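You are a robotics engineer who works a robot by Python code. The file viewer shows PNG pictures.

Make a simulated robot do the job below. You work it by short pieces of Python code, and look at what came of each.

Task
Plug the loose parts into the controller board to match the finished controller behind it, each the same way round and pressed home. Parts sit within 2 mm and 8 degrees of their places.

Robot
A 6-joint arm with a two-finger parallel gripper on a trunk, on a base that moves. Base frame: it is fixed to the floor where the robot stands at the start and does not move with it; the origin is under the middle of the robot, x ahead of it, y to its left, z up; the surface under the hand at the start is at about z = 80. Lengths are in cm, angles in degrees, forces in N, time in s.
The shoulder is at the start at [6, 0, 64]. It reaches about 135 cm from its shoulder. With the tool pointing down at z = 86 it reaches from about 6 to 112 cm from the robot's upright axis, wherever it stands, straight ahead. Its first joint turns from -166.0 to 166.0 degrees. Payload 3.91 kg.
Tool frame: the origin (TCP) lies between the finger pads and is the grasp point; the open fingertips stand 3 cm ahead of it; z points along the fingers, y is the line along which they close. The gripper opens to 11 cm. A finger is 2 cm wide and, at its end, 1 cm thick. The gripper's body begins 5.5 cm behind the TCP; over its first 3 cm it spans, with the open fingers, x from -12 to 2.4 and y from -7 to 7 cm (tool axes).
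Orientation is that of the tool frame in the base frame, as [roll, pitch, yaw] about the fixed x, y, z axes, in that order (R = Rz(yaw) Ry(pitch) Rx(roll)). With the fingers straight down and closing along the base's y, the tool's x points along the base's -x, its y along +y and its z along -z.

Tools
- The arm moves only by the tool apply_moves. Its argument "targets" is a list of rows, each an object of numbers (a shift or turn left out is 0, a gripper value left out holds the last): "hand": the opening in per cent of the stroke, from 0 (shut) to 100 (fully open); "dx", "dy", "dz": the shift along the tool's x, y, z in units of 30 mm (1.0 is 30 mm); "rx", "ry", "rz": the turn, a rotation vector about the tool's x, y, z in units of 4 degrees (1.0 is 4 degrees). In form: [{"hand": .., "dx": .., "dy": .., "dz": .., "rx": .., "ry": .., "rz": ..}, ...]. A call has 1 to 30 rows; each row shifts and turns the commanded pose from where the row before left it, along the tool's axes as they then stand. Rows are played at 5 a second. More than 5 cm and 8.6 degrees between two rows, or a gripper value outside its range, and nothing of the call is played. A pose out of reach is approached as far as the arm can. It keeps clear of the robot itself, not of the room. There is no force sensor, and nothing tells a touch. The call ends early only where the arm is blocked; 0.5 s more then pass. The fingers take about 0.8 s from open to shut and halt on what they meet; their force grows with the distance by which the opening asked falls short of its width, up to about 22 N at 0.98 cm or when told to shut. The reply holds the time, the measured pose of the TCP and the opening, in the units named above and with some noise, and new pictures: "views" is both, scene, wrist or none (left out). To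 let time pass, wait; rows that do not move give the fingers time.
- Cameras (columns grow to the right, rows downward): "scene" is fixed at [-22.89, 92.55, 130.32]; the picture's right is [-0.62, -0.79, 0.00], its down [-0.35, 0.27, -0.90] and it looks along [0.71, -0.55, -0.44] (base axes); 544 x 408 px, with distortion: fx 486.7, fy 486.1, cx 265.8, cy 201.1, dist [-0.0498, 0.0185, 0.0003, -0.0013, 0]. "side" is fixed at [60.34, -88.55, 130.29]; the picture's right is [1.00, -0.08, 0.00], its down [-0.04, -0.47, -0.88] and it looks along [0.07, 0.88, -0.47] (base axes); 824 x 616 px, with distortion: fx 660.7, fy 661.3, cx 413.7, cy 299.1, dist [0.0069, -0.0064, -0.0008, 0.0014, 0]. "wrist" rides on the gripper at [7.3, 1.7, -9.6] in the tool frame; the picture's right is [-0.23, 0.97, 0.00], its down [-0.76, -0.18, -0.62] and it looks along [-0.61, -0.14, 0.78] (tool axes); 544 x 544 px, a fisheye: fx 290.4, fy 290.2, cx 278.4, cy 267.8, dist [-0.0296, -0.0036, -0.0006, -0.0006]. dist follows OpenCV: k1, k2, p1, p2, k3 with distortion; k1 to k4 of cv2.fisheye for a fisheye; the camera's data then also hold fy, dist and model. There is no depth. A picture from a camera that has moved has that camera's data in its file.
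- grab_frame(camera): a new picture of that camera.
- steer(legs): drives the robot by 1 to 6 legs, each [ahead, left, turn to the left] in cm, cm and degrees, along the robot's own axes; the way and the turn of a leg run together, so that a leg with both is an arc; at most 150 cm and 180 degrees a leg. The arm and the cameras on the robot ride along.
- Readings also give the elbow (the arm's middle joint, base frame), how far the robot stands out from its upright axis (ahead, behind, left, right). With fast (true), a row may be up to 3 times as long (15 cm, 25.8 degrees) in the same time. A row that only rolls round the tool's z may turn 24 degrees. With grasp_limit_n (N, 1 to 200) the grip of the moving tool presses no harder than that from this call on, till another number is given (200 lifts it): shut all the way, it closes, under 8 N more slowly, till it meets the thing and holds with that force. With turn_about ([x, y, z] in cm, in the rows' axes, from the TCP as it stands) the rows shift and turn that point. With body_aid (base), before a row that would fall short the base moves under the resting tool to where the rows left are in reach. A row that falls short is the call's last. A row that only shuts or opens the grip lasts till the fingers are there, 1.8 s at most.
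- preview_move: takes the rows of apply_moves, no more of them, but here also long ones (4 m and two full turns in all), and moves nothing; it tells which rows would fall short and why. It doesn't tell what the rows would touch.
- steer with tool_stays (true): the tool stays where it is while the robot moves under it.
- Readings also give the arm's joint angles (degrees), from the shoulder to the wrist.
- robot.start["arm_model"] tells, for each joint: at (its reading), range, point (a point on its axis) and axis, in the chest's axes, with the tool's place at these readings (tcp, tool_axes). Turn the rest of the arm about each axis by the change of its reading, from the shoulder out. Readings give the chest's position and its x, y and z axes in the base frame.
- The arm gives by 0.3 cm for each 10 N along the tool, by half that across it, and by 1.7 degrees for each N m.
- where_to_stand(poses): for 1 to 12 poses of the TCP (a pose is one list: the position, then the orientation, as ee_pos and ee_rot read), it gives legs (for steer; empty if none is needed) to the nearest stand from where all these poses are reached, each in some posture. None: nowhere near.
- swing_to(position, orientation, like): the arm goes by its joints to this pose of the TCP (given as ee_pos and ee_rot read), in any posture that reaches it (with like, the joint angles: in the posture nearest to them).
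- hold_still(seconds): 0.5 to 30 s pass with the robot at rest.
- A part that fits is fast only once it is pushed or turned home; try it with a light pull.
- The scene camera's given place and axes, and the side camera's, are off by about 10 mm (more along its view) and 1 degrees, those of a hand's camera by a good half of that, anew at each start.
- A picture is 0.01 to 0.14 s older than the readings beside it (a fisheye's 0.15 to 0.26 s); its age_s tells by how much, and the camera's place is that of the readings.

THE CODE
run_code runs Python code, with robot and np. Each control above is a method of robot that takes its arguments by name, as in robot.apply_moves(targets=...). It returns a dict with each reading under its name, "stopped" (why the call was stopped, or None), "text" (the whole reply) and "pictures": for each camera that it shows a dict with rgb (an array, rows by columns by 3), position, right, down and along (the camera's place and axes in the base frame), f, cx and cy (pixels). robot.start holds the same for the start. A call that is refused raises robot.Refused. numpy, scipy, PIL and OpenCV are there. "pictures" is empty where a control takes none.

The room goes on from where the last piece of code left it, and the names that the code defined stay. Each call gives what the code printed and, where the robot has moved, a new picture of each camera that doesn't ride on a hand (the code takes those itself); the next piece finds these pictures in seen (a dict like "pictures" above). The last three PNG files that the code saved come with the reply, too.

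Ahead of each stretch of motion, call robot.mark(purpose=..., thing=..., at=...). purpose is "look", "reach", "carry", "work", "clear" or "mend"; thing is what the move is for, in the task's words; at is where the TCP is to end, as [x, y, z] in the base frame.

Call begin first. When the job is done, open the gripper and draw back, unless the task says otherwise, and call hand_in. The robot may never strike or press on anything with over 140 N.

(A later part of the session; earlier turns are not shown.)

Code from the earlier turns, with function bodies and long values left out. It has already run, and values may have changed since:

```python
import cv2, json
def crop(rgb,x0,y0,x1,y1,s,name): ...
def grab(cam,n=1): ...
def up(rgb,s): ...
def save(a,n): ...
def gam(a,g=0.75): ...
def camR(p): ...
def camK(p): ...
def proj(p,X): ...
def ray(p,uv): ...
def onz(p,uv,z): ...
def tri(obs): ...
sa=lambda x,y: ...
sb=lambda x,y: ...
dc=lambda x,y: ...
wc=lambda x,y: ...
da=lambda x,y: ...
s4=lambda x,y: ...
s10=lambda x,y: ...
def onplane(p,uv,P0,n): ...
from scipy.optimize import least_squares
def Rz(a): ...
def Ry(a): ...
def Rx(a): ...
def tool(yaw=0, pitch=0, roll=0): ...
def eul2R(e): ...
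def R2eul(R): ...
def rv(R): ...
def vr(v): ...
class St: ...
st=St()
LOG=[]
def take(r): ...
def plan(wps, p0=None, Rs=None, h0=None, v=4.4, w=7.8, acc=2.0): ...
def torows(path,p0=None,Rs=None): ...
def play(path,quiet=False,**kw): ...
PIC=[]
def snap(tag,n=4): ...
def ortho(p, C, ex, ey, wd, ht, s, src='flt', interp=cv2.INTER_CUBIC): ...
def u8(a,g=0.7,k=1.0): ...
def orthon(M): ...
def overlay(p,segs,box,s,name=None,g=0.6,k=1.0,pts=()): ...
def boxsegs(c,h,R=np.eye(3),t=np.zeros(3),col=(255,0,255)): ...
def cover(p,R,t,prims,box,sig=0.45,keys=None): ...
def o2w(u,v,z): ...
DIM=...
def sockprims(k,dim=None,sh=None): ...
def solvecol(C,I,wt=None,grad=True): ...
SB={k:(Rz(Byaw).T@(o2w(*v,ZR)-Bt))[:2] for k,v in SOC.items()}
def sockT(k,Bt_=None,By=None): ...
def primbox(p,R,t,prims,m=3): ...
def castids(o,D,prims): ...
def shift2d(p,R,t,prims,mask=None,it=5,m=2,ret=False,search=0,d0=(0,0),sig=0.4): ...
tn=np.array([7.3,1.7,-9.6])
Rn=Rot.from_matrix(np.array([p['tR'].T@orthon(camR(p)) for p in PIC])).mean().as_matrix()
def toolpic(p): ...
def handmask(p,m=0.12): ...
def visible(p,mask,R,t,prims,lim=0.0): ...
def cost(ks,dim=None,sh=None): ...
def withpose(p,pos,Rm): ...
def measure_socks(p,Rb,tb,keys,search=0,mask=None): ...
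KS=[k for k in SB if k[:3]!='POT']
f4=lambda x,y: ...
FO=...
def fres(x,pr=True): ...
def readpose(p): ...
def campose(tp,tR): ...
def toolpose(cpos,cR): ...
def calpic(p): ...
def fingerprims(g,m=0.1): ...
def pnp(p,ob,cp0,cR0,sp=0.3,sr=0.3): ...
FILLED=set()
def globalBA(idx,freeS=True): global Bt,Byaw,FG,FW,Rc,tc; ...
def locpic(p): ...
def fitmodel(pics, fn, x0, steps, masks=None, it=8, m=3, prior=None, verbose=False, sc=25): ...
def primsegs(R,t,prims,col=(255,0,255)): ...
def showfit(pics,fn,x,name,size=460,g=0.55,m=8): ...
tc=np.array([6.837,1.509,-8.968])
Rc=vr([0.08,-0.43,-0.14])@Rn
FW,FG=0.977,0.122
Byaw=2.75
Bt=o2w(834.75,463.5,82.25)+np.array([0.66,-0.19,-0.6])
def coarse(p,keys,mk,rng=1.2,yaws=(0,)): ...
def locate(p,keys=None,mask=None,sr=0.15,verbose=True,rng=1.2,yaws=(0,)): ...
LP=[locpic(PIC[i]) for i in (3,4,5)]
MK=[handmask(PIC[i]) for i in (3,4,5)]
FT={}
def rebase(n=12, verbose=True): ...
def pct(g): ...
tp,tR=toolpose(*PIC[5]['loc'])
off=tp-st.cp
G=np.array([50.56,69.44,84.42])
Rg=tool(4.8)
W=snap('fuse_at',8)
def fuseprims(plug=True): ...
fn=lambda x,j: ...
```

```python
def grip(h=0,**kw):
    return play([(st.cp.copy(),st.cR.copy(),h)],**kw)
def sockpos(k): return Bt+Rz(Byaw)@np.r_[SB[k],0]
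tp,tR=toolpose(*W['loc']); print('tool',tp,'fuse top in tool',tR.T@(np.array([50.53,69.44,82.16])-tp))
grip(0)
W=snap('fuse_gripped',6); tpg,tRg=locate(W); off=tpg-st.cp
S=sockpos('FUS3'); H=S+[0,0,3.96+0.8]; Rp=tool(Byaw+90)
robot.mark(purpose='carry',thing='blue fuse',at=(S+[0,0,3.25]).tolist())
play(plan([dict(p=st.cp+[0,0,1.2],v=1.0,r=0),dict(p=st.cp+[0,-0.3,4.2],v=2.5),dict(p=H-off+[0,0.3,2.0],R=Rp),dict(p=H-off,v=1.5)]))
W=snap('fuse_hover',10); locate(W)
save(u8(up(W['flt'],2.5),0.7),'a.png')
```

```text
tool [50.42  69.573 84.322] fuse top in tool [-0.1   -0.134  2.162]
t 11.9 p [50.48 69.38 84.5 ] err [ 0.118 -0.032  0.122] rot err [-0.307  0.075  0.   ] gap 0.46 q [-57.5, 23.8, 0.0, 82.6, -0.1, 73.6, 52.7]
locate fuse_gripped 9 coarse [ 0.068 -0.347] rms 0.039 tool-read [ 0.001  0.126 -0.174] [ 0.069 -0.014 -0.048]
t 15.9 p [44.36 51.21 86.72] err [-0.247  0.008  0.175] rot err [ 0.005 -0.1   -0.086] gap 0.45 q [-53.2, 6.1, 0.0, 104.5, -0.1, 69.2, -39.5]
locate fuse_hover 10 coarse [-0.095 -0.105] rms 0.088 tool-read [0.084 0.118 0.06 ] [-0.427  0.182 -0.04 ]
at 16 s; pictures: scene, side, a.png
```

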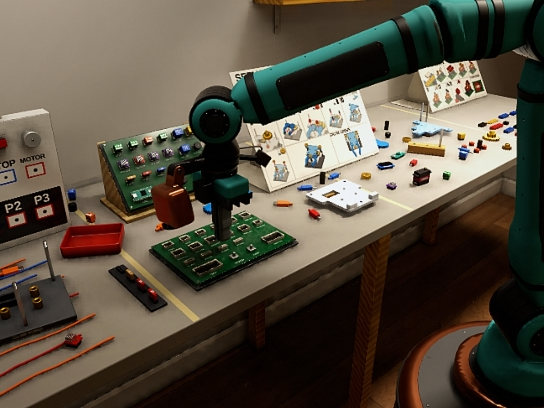

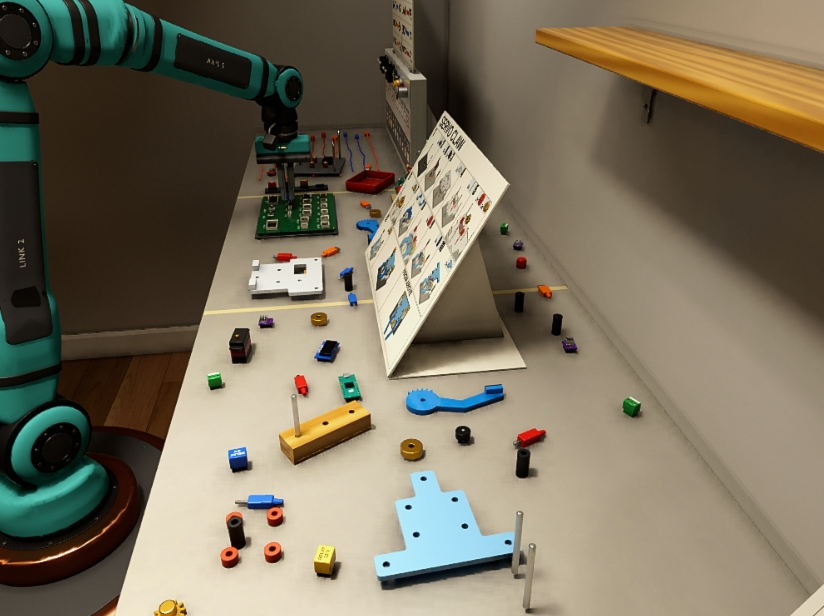

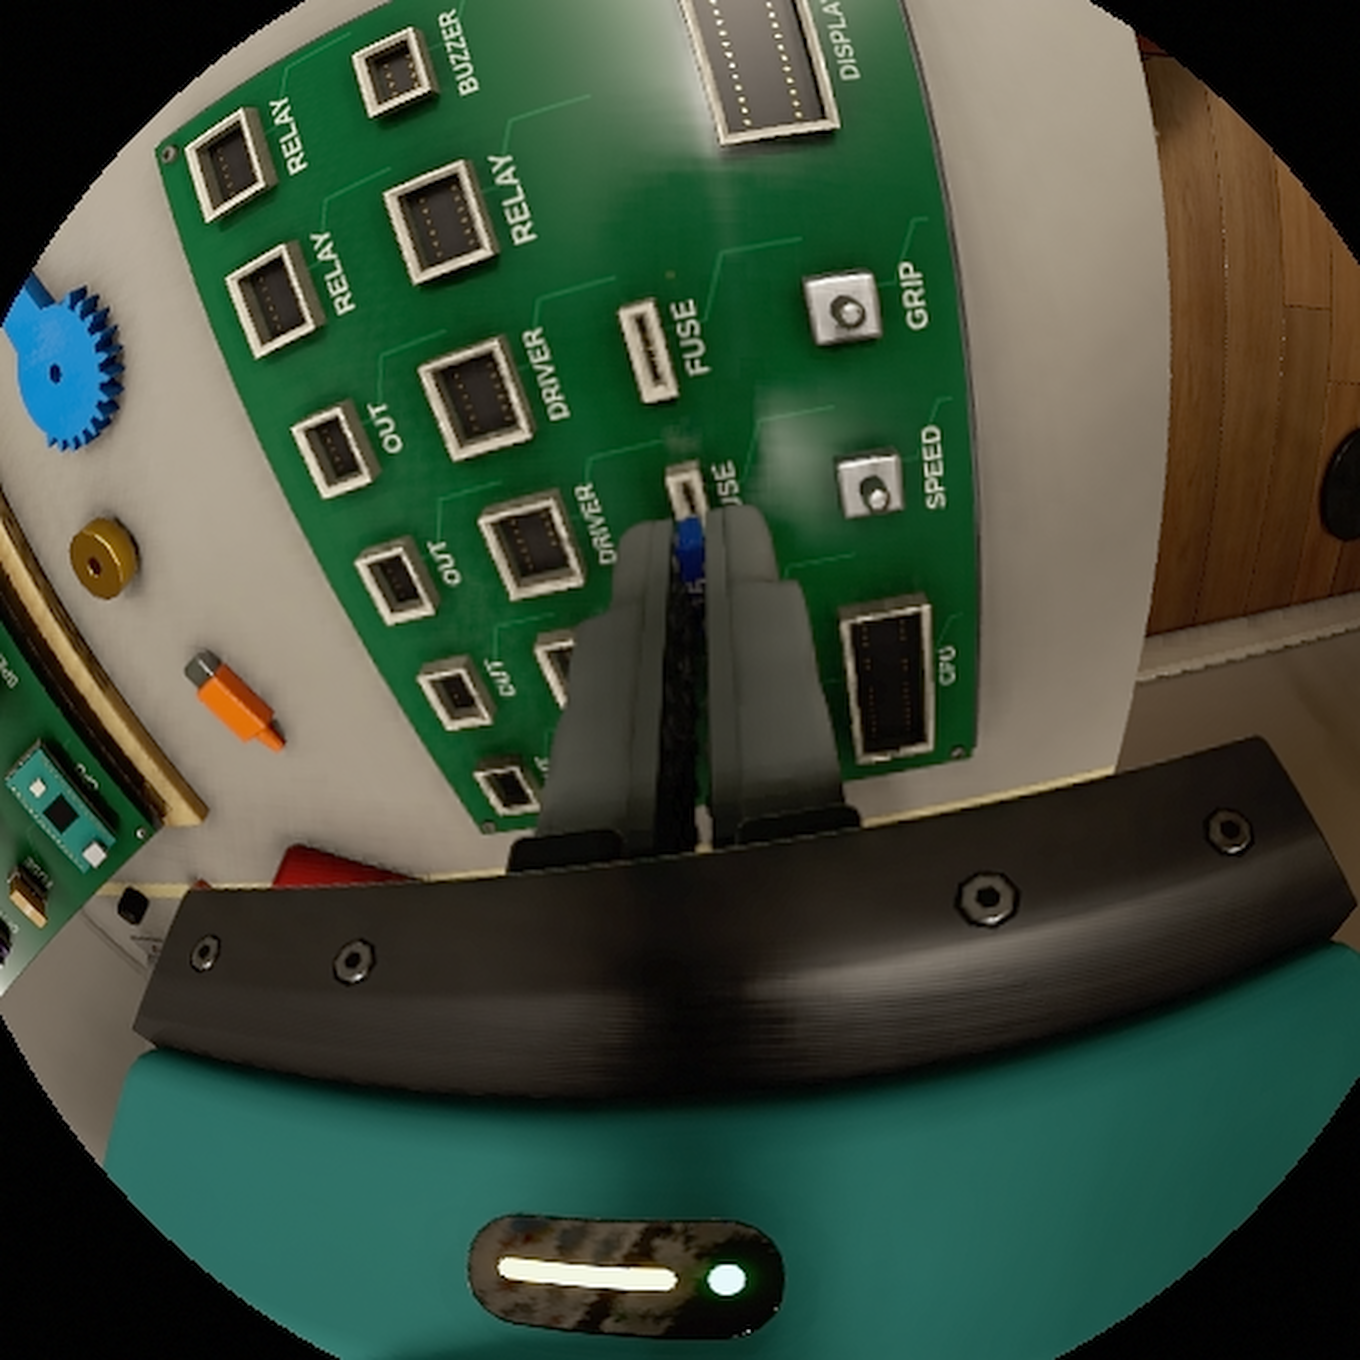

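```python
BI=[i for i,p in enumerate(PIC) if 'ob' in p and p['tag']!='fuse_at']
globalBA(BI)
for i in BI: locate(PIC[i])
globalBA(BI)
W=PIC[-1]; q=locpic(W); ks=list(W['ob']); print(ks,np.round(proj(q,[sockpos(k) for k in ks])-np.array([W['ob'][k][0] for k in ks]),2).T)
ims=[]
for p in PIC[-3:]:
    sg=primsegs(np.eye(3),np.array([-0.1,0,2.16]),[('box',[0,0,.525],[.95,.26,.525]),('box',[0,0,1.38],[.78,.1,.33])])
    ims.append(np.vstack([overlay(toolpic(p),[],(255,180,300,255),9,g=0.45),overlay(toolpic(p),sg,(255,180,300,255),9,g=0.45)]))
save(np.hstack(ims),'a.png')
```

```text
3 board1 [ 0.034 -0.012 -0.007] [ 0.099 -0.09  -0.016] vs cmd [0.051 0.017 0.06 ] [ 0.055 -0.081  0.093]
4 board2 [-0.049 -0.149 -0.007] [-0.169  0.018 -0.018] vs cmd [ 0.152  0.061 -0.076] [-0.085 -0.109  0.092]
5 fuse_pre [-0.021 -0.007  0.049] [-0.041 -0.02   0.058] vs cmd [ 0.182 -0.029  0.066] [-0.353  0.003  0.085]
7 fuse_gripped [-0.019  0.068 -0.143] [ 0.026 -0.06  -0.044] vs cmd [ 0.04   0.094 -0.058] [-0.277  0.056 -0.005]
8 fuse_hover [0.058 0.059 0.07 ] [-0.232  0.039 -0.002] vs cmd [-0.131  0.107  0.264] [-0.245 -0.024 -0.09 ]
tc [ 6.807  1.506 -8.963] rot [ 0.042 -0.333 -0.048] Bt [46.287 49.778 81.718] 2.8837231775315084 scale 0.9982018251238214 pitch 3.7265740758111705 0.9701082044048143 0.11636415243753219 
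sd [0.045 0.026 0.075 0.054 0.059 0.138 0.048 0.044 0.083 0.14  0.298] rms 0.6211694728009431
locate board1 18 coarse [-0.05  -0.003] rms 0.065 tool-read [ 0.025 -0.022 -0.006] [ 0.14  -0.129 -0.017]
locate board2 18 coarse [0.04  0.202] rms 0.048 tool-read [-0.049 -0.147 -0.013] [-0.188  0.01  -0.019]
locate fuse_pre 14 coarse [-0.005  0.1  ] rms 0.043 tool-read [-0.024 -0.006  0.052] [-0.036 -0.03   0.063]
locate fuse_gripped 9 coarse [ 0.063 -0.247] rms 0.037 tool-read [-0.017  0.067 -0.145] [ 0.019 -0.076 -0.053]
locate fuse_hover 10 coarse [-0.097 -0.055] rms 0.049 tool-read [0.064 0.065 0.073] [-0.278  0.098 -0.012]
3 board1 [ 0.035 -0.014 -0.011] [ 0.114 -0.089 -0.015] vs cmd [0.052 0.015 0.056] [ 0.07  -0.079  0.094]
4 board2 [-0.049 -0.149 -0.006] [-0.167  0.019 -0.017] vs cmd [ 0.152  0.061 -0.075] [-0.082 -0.107  0.093]
5 fuse_pre [-0.022 -0.006  0.053] [-0.045 -0.017  0.055] vs cmd [ 0.181 -0.029  0.07 ] [-0.357  0.006  0.081]
7 fuse_gripped [-0.019  0.069 -0.137] [ 0.025 -0.06  -0.053] vs cmd [ 0.04   0.096 -0.053] [-0.278  0.056 -0.014]
8 fuse_hover [0.058 0.06  0.068] [-0.205  0.033  0.006] vs cmd [-0.131  0.108  0.262] [-0.217 -0.03  -0.082]
tc [ 6.804  1.504 -8.963] rot [ 0.035 -0.325 -0.05 ] Bt [46.286 49.781 81.721] 2.8867361857895903 scale 0.9997354877612583 pitch 3.726397641570935 0.9699247269760362 0.11601614494388363 
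sd [0.045 0.026 0.075 0.055 0.058 0.138 0.048 0.044 0.083 0.14  0.299] rms 0.6258248232069316
['OUT2', 'OUT3', 'OUT4', 'REL1', 'REL2', 'DRV3', 'DRV4', 'REL3', 'BUZ1', 'FUS4'] [[ 0.02  0.02 -0.02 -0.01 -0.01  0.04  0.02 -0.03 -0.07  0.02]
 [-0.04 -0.03 -0.03 -0.03 -0.1  -0.02  0.1   0.05  0.    0.06]]
at 16 s; pictures: a.png
```

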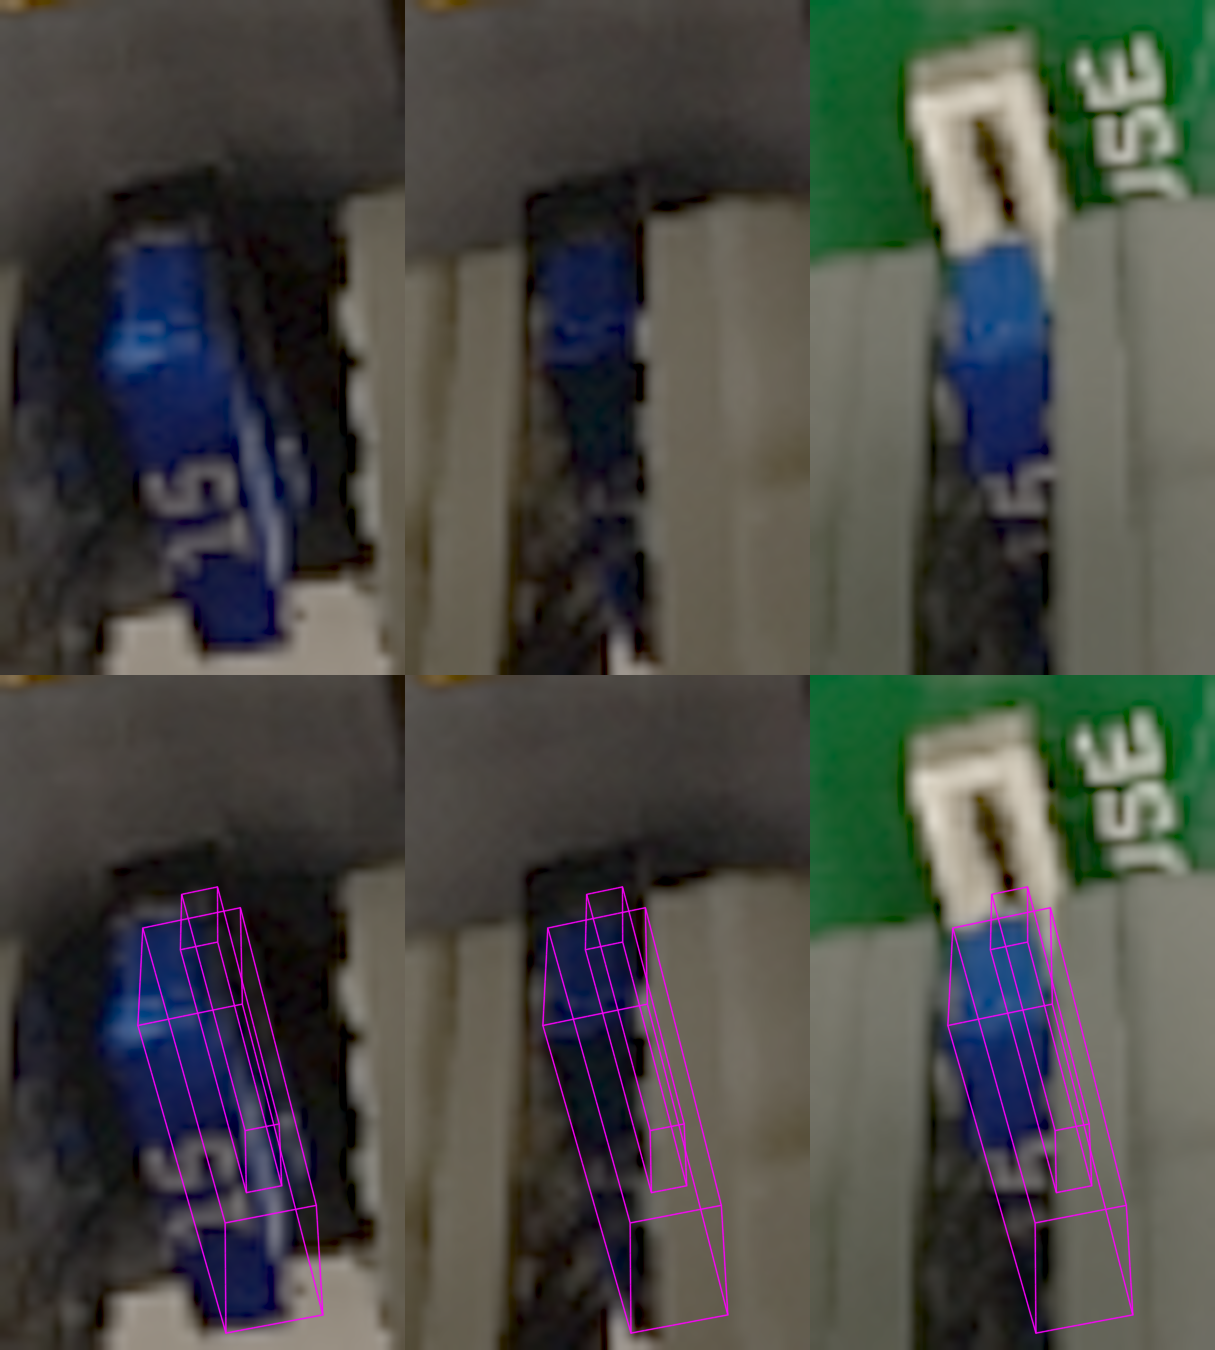

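```python
g9=lambda x,y:np.array([255+(x+.5)/9-.5,180+(y+.5)/9-.5])
LP=[locpic(PIC[i]) for i in (3,4,5)]
X,e=tri([(LP[i],(np.array([u,v])+.5)/2.5-.5) for i,u,v in [(0,1254,366),(1,1066,400),(2,761,491)]]); print(X)
for nm in ('tan','red1'):
    def fn(x,j): return Rz(x[3]),x[:3],[('box',[0,0,-x[6]/2],[x[4],x[5],x[6]/2]),('box',[0,0,-x[6]-x[7]/2],[1.0,0.33,x[7]/2])]
    x0=FT[nm].copy(); x0[6:]=[1.1,0.65]; x,rms,sd,_=fitmodel(LP,fn,x0,[.03,.03,.03,1,.03,.03,0,0],MK,it=6); print(nm,x,rms); FT[nm]=x
tpg,tRg=toolpose(*PIC[7]['loc']); print(tpg, 'top z in tool',tpg[2]-FT['tan'][2])
zt=tpg[2]-FT['tan'][2]; q=toolpic(PIC[6])
print(onz(q,[g9(155,355),g9(240,650),g9(200,515)],zt), onz(q,[g9(160,243)],zt+1.05))
tp,tR=toolpose(*PIC[8]['loc']); S=sockpos('FUS3'); print('socket in tool',tR.T@(S-tp),'rot',rv(tool(Byaw+90)@tR.T))
# the two potentiometers
P4=[locpic(PIC[i]) for i in (3,4,8)]; M4=[handmask(PIC[i]) for i in (3,4,8)]
for k in ('POT1','POT2'):
    def fn(x,j): return Rz(Byaw),Bt+Rz(Byaw)@np.r_[x[:2],0],[('box',[0,0,(x[2]-.73)/2],[x[3],x[3],(x[2]+.73)/2]),('cyl',[0,0,x[2]+x[5]/2],x[4],x[5]/2)]
    x,rms,sd,_=fitmodel(P4,fn,np.r_[SB[k],-.15,.66,.3,.8],[.03,.03,.04,.02,.02,.05],M4,it=10,m=2); print(k,x,rms,sd); showfit(P4,fn,x,k+'.png'); SB[k]=x[:2].copy()
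```

```text
[50.597 69.404 82.134]
tan [46.713 69.039 82.191  4.696  0.948  0.259  1.1    0.65 ] 17.870834200994477
red1 [42.906 68.722 82.181  4.828  0.926  0.239  1.1    0.65 ] 19.66381358851093
[50.402 69.508 84.325] top z in tool 2.134537335827602
[[ 0.817 -0.18   2.135]
 [-1.001 -0.171  2.135]
 [-0.136 -0.181  2.135]] [[ 0.896 -0.154  3.185]]
socket in tool [-0.012 -0.179  5.086] rot [0.217 0.03  0.082]
POT1 [-5.466  1.814 -0.195  0.647  0.28   0.861] 38.38438352098778 [0.001 0.002 0.004 0.001 0.002 0.011]
POT2 [-5.47  -2.211 -0.186  0.645  0.287  0.959] 33.61629639929539 [0.001 0.001 0.004 0.001 0.002 0.013]
at 16 s; pictures: POT1.png, POT2.png
```

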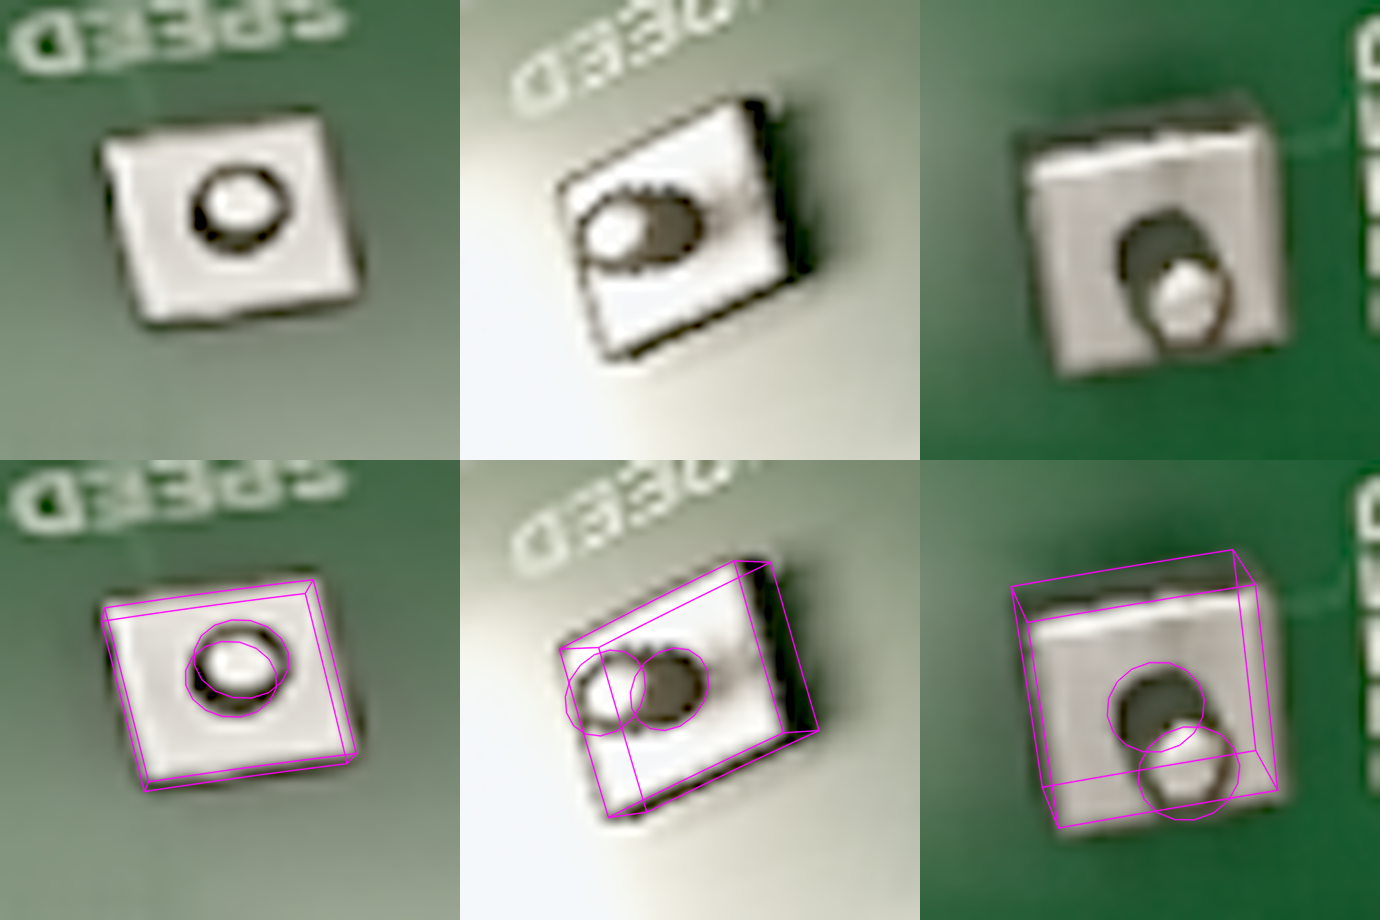

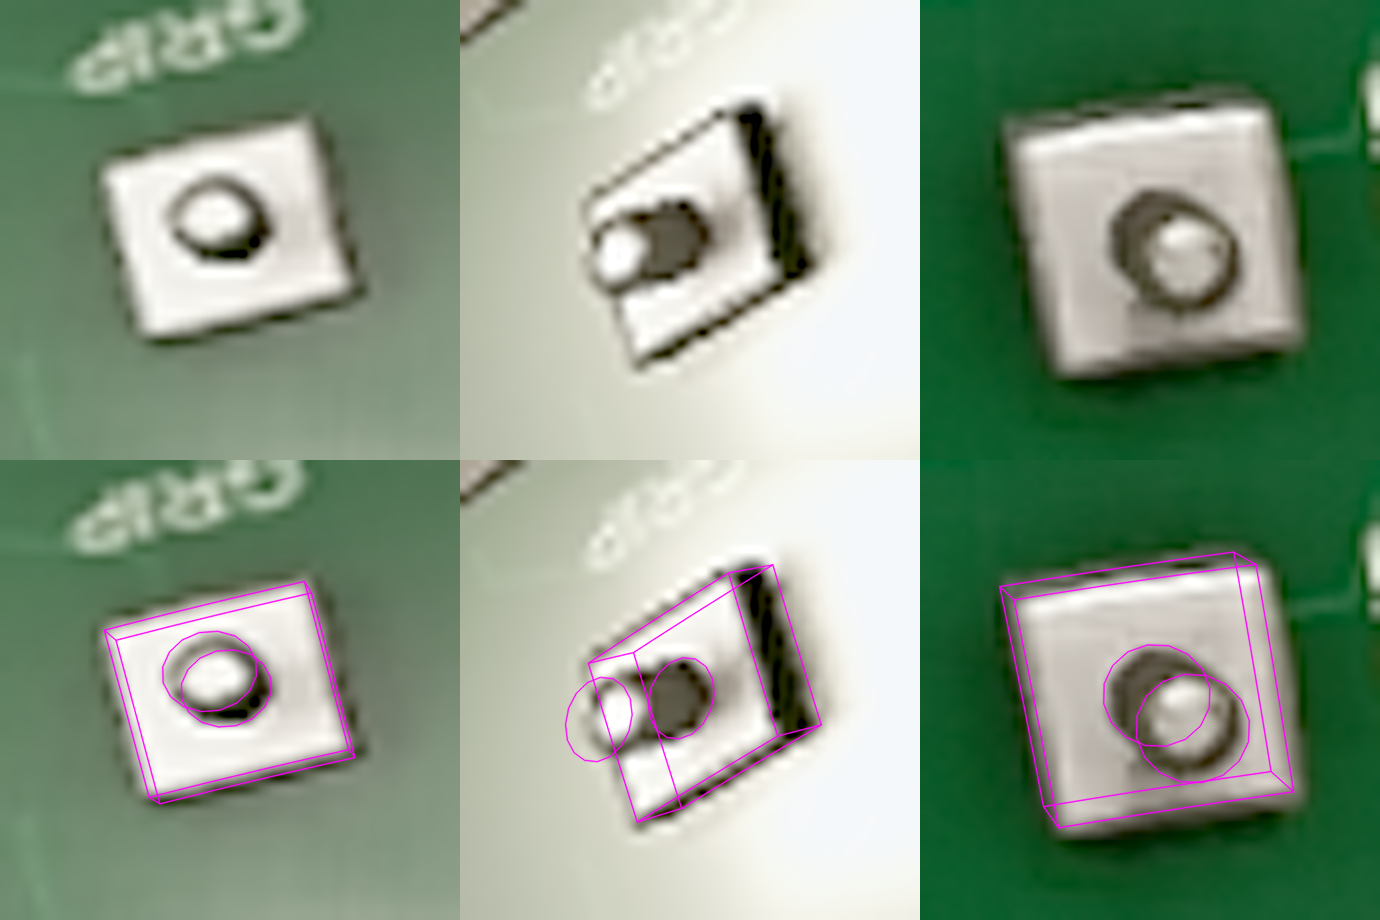

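```python
class Held: pass
hd=Held(); hd.plug=np.array([-0.10,-0.015,3.9]); hd.Rdes=tool(Byaw+90); hd.k='FUS3'
def status(W,verbose=True):
    tp,tR=toolpose(*W['loc']); S=sockpos(hd.k); e=Rz(Byaw).T@(tp+tR@hd.plug-S); er=rv(tR@hd.Rdes.T)
    if verbose: print('   plug-socket (board axes)',e,'rot',er,'actual-cmd',tp-st.cp)
    return e,er,tp,tR
def aim(W,h,gain=1.0,rot=True):
    e,er,tp,tR=status(W,False); S=sockpos(hd.k)
    Rd=hd.Rdes if rot else tR
    pd=S+[0,0,h]-Rd@hd.plug; d=pd-tp; d[:2]*=gain
    return st.cp+d,(Rd@tR.T)@st.cR
def look(tag,n=8,**kw):
    W=snap(tag,n); locate(W,**kw); status(W); return W
status(PIC[-1])
p_,R_=aim(PIC[-1],0.2)
play(plan([dict(p=p_,R=R_,v=0.8)],acc=1))
W=look('fuse_mouth')
save(overlay(locpic(W),primsegs(Rz(Byaw),sockpos('FUS3'),sockprims('FUS3')),(245,170,310,255),12,g=0.6),'a.png')
```

```text
plug-socket (board axes) [-0.164  0.093  1.185] rot [-0.217 -0.03  -0.082] actual-cmd [-0.131  0.108  0.262]
t 16.8 p [44.74 51.22 85.69] err [-0.038  0.118  0.131] rot err [-0.112 -0.124 -0.169] gap 0.45 q [-53.0, 6.5, 0.0, 105.2, -0.1, 68.1, -39.7]
locate fuse_mouth 8 coarse [ 0.003 -0.05 ] rms 0.041 tool-read [-0.034  0.042  0.11 ] [-0.284  0.109 -0.034]
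   plug-socket (board axes) [0.006 0.048 0.089] rot [-0.272  0.04  -0.142] actual-cmd [-0.125  0.175  0.151]
at 17 s; pictures: scene, side, a.png
```

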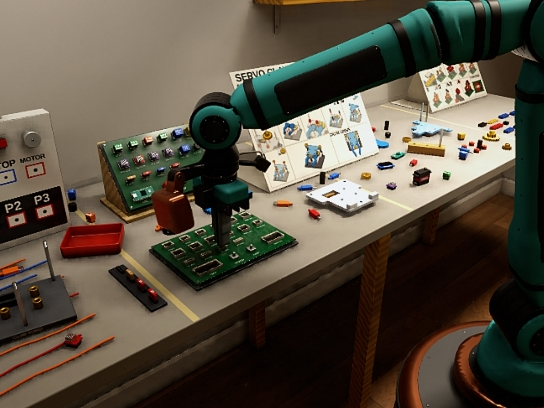

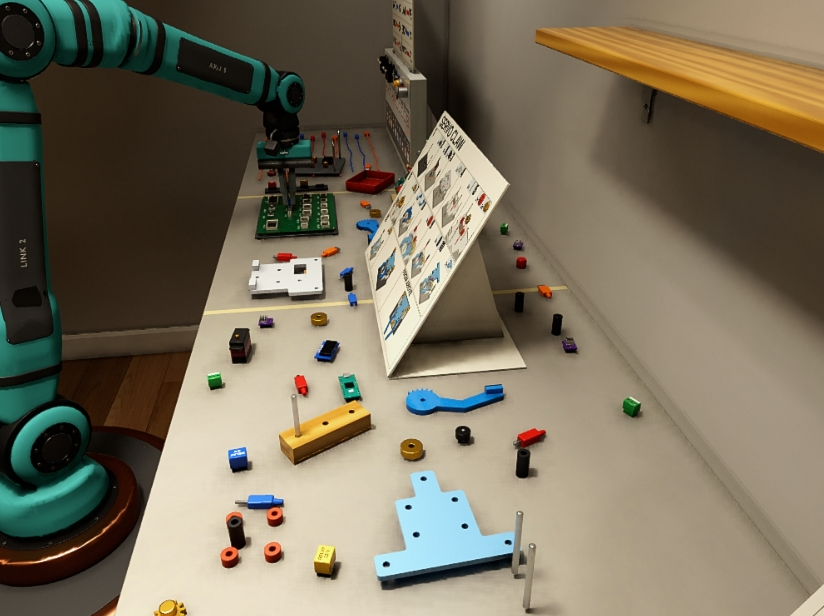

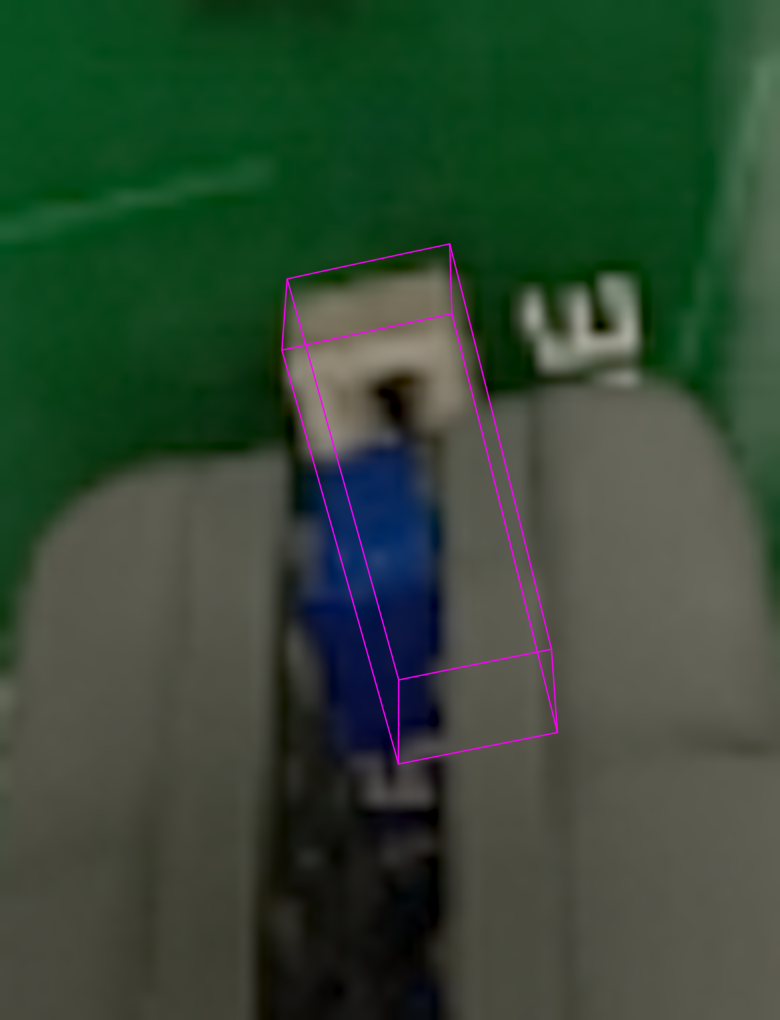

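```python
robot.mark(purpose='work',thing='blue fuse',at=(sockpos('FUS3')+[0,0,3.3]).tolist())
p_,R_=aim(W,-0.35,rot=False)
play(plan([dict(p=p_,R=R_,v=0.3)],acc=1)); LOG[-1]['contact']=True
W=look('fuse_in')
save(overlay(locpic(W),primsegs(Rz(Byaw),sockpos('FUS3'),sockprims('FUS3')),(245,170,310,255),12,g=0.6),'a.png')
```

```text
t 18.0 p [44.69 51.09 85.26] err [-0.084  0.036  0.139] rot err [0.072 0.186 0.233] gap 0.45 q [-52.8, 6.4, 0.0, 105.7, 0.4, 67.5, -40.6]
locate fuse_in 8 coarse [-0.003  0.05 ] rms 0.059 tool-read [-0.023  0.    -0.012] [-0.274  0.066 -0.005]
   plug-socket (board axes) [ 0.009 -0.081 -0.431] rot [0.09  0.247 0.329] actual-cmd [-0.097  0.07   0.069]
at 18 s; pictures: scene, side, a.png
```

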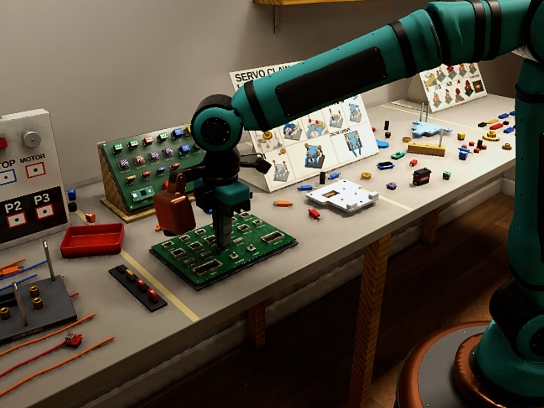

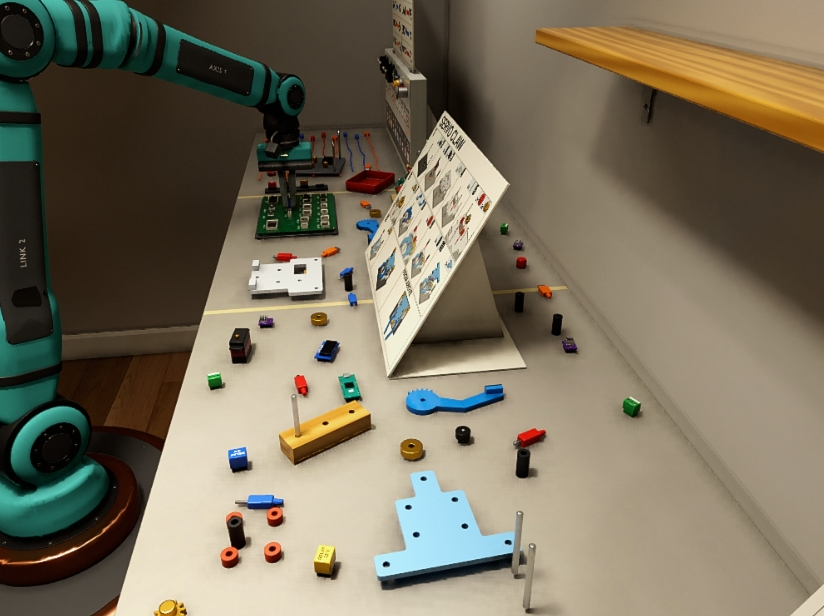

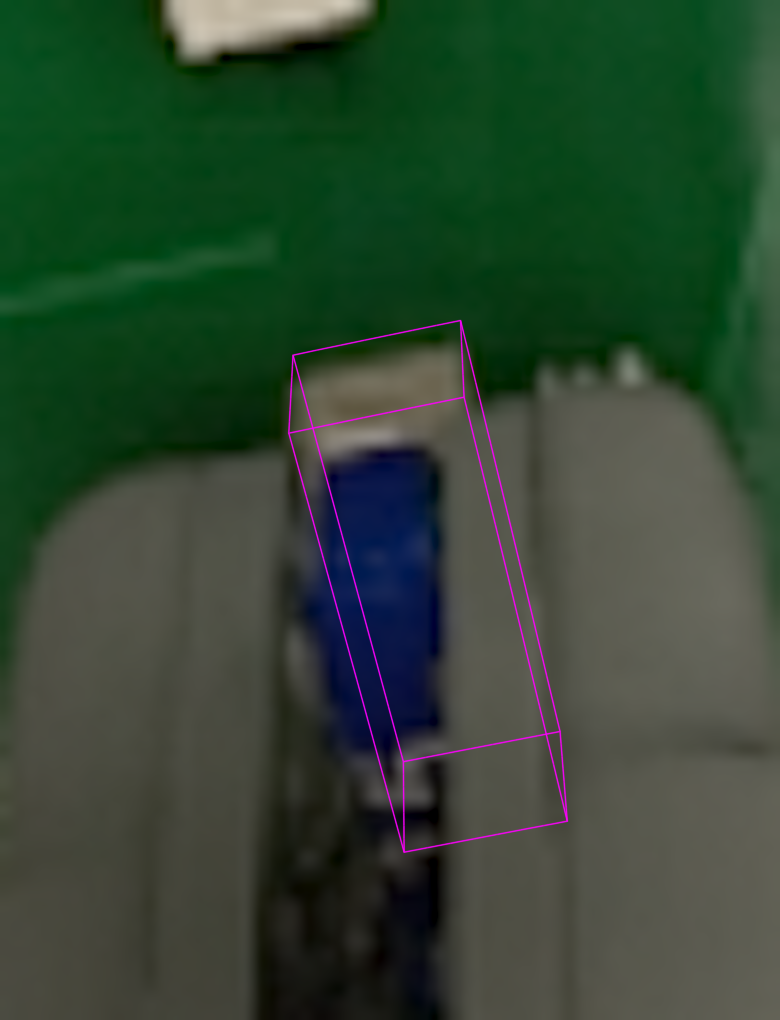

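```python
def dz(d,v=0.3,h=None):
    r=play(plan([dict(p=st.cp+[0,0,d],v=v,h=st.hand if h is None else h)],acc=1),quiet=True); LOG[-1]['contact']=True; return r
zfree=st.cp[2]
dz(-0.75)
W=look('fuse_pressed')
save(np.hstack([overlay(locpic(p),[],(250,180,305,255),12,g=0.5) for p in PIC[-2:]]),'a.png')
```

```text
locate fuse_pressed 8 coarse [0.097 0.055] rms 0.055 tool-read [-0.057 -0.01  -0.104] [-0.211  0.072 -0.021]
   plug-socket (board axes) [-0.004 -0.016 -0.537] rot [0.371 0.141 0.234] actual-cmd [-0.121  0.115  0.713]
at 19 s; pictures: scene, side, a.png
```

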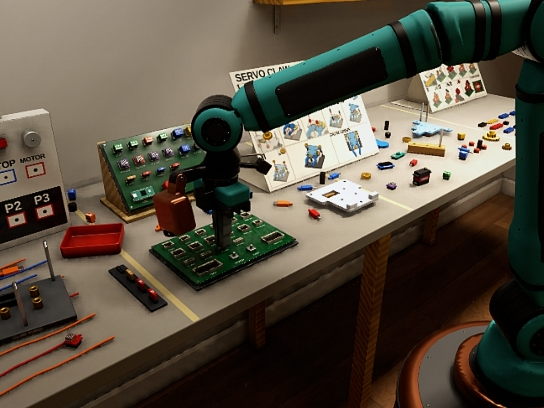

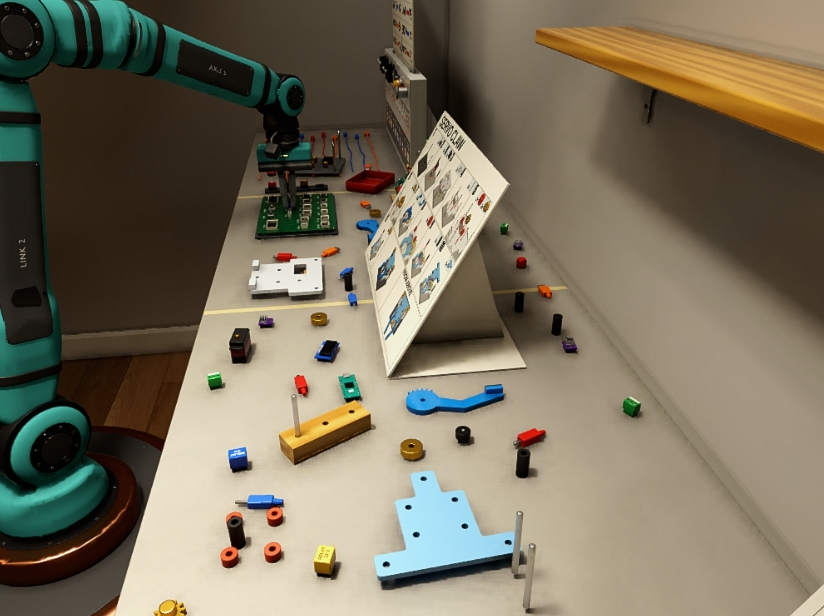

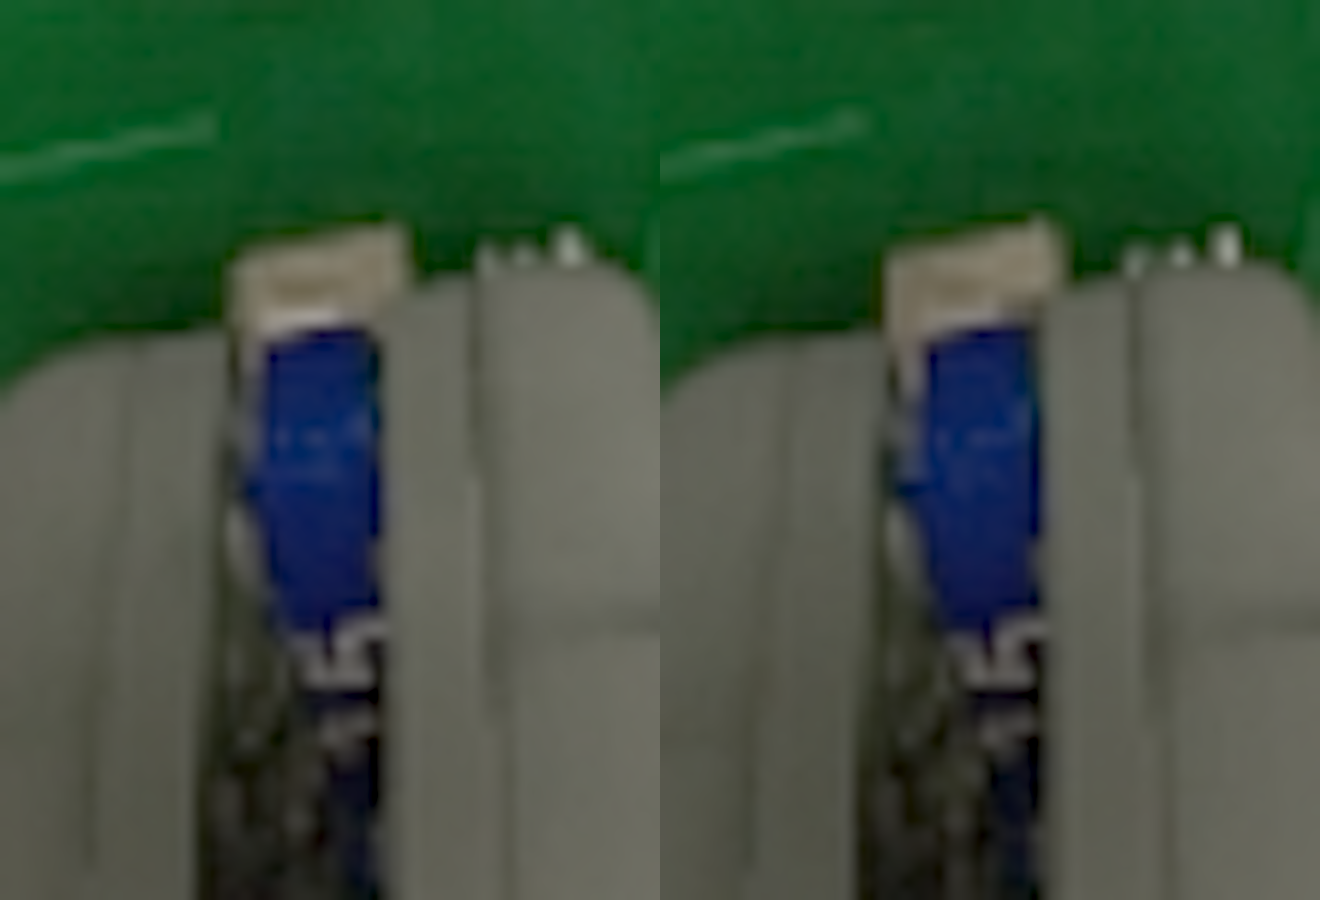

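```python
dz(0.64+0.2,v=0.45)
W=look('fuse_pull')
save(np.hstack([overlay(locpic(p),[],(250,180,305,255),12,g=0.5) for p in PIC[-2:]]),'a.png')
```

```text
locate fuse_pull 8 coarse [0.15  0.008] rms 0.047 tool-read [-0.13   0.009 -0.118] [-0.173  0.04  -0.009]
   plug-socket (board axes) [-0.005 -0.037 -0.607] rot [0.173 0.342 0.245] actual-cmd [-0.107  0.107 -0.197]
at 20 s; pictures: scene, side, a.png
```

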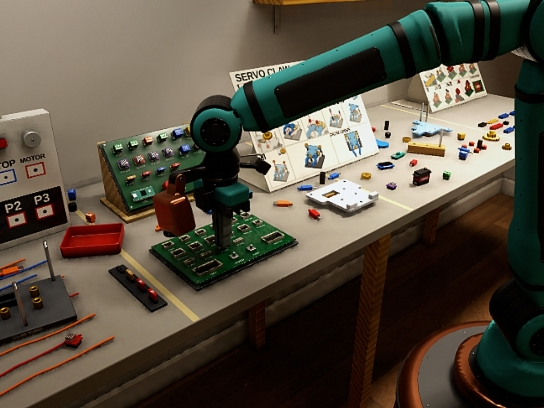

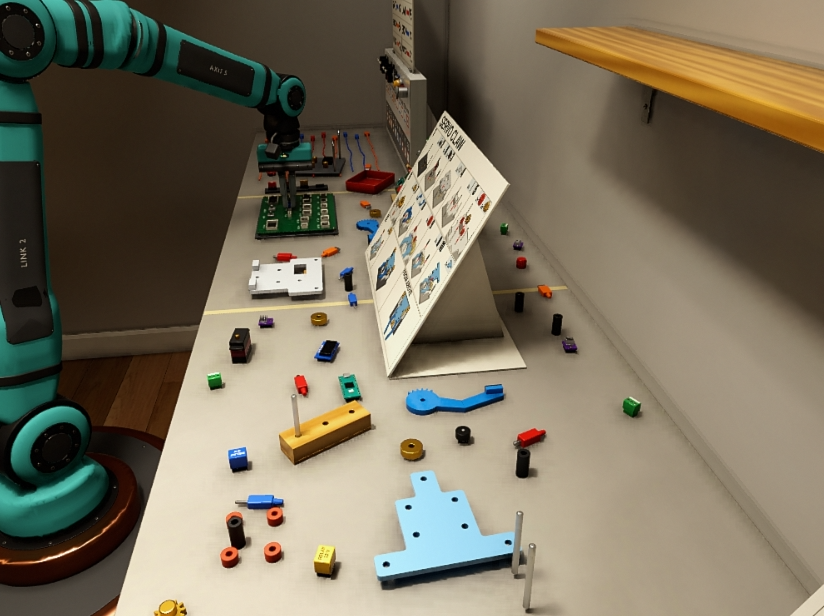

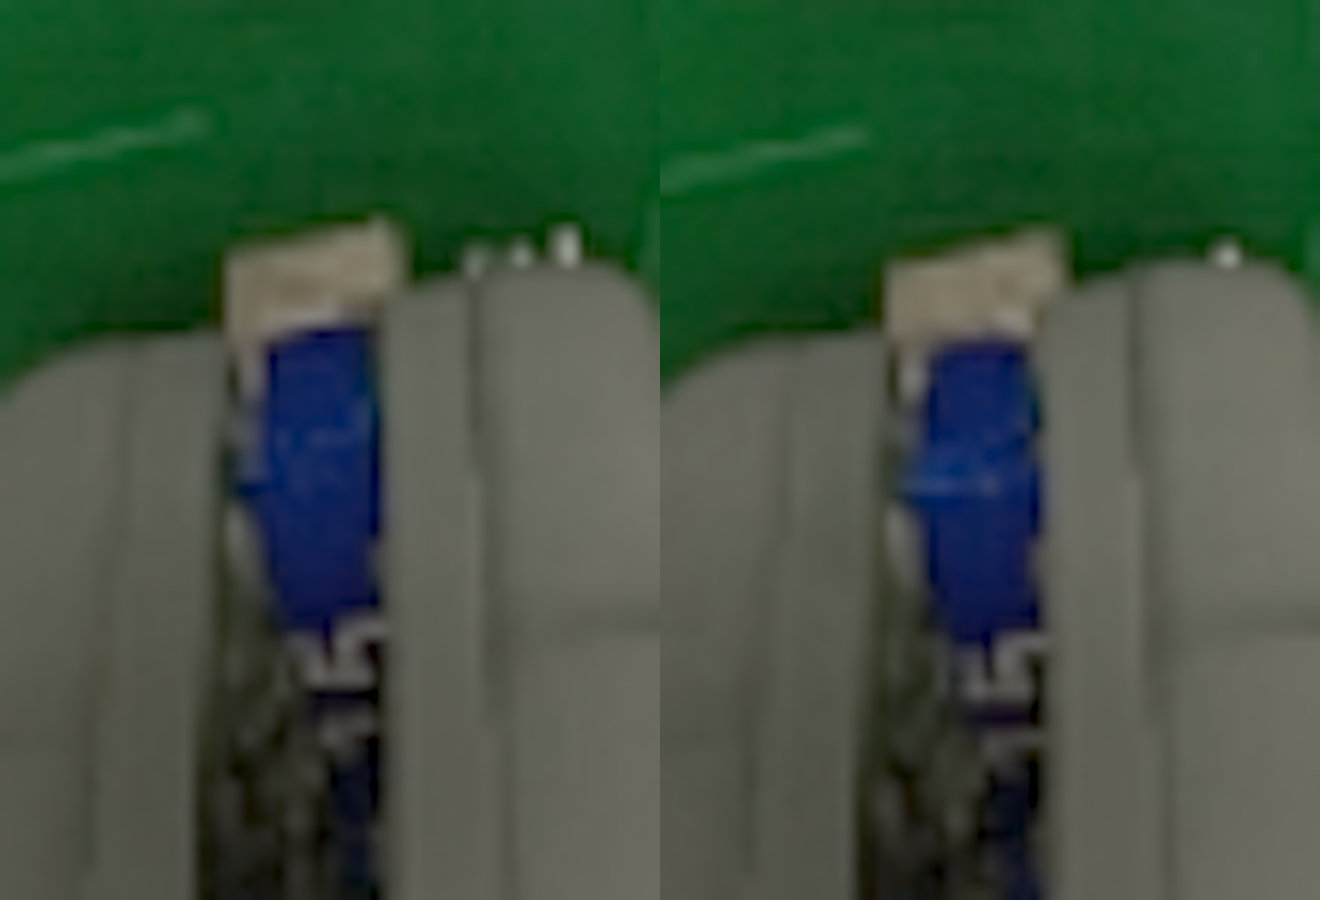

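```python
robot.mark(purpose='clear',thing='blue fuse',at=(sockpos('FUS3')+[0,0,6]).tolist())
grip(pct(1.5)); LOG[-1]['contact']=True
W=look('fuse_open')
def fn(x,j): return Rz(Byaw+90+x[3]),sockpos('FUS3')+Rz(Byaw)@x[:3],[('box',[0,0,-.525],[.95,.26,.525])]
im=showfit([locpic(W)],fn,np.array([0,0,1.22,0]),'a.png',size=600,m=20)
```

```text
t 20.3 p [44.78 50.93 85.51] err [ 0.006 -0.124  0.299] rot err [-0.317 -0.035  0.132] gap 1.53 q [-52.9, 6.5, 0.0, 105.5, -0.1, 67.9, -40.2]
locate fuse_open 8 coarse [0.1   0.005] rms 0.518 tool-read [-0.081  0.045 -0.134] [-0.216 -0.015  0.04 ]
   plug-socket (board axes) [-0.008 -0.178 -0.336] rot [-0.291  0.063  0.252] actual-cmd [-0.122 -0.003  0.075]
at 20 s; pictures: scene, side, a.png
```

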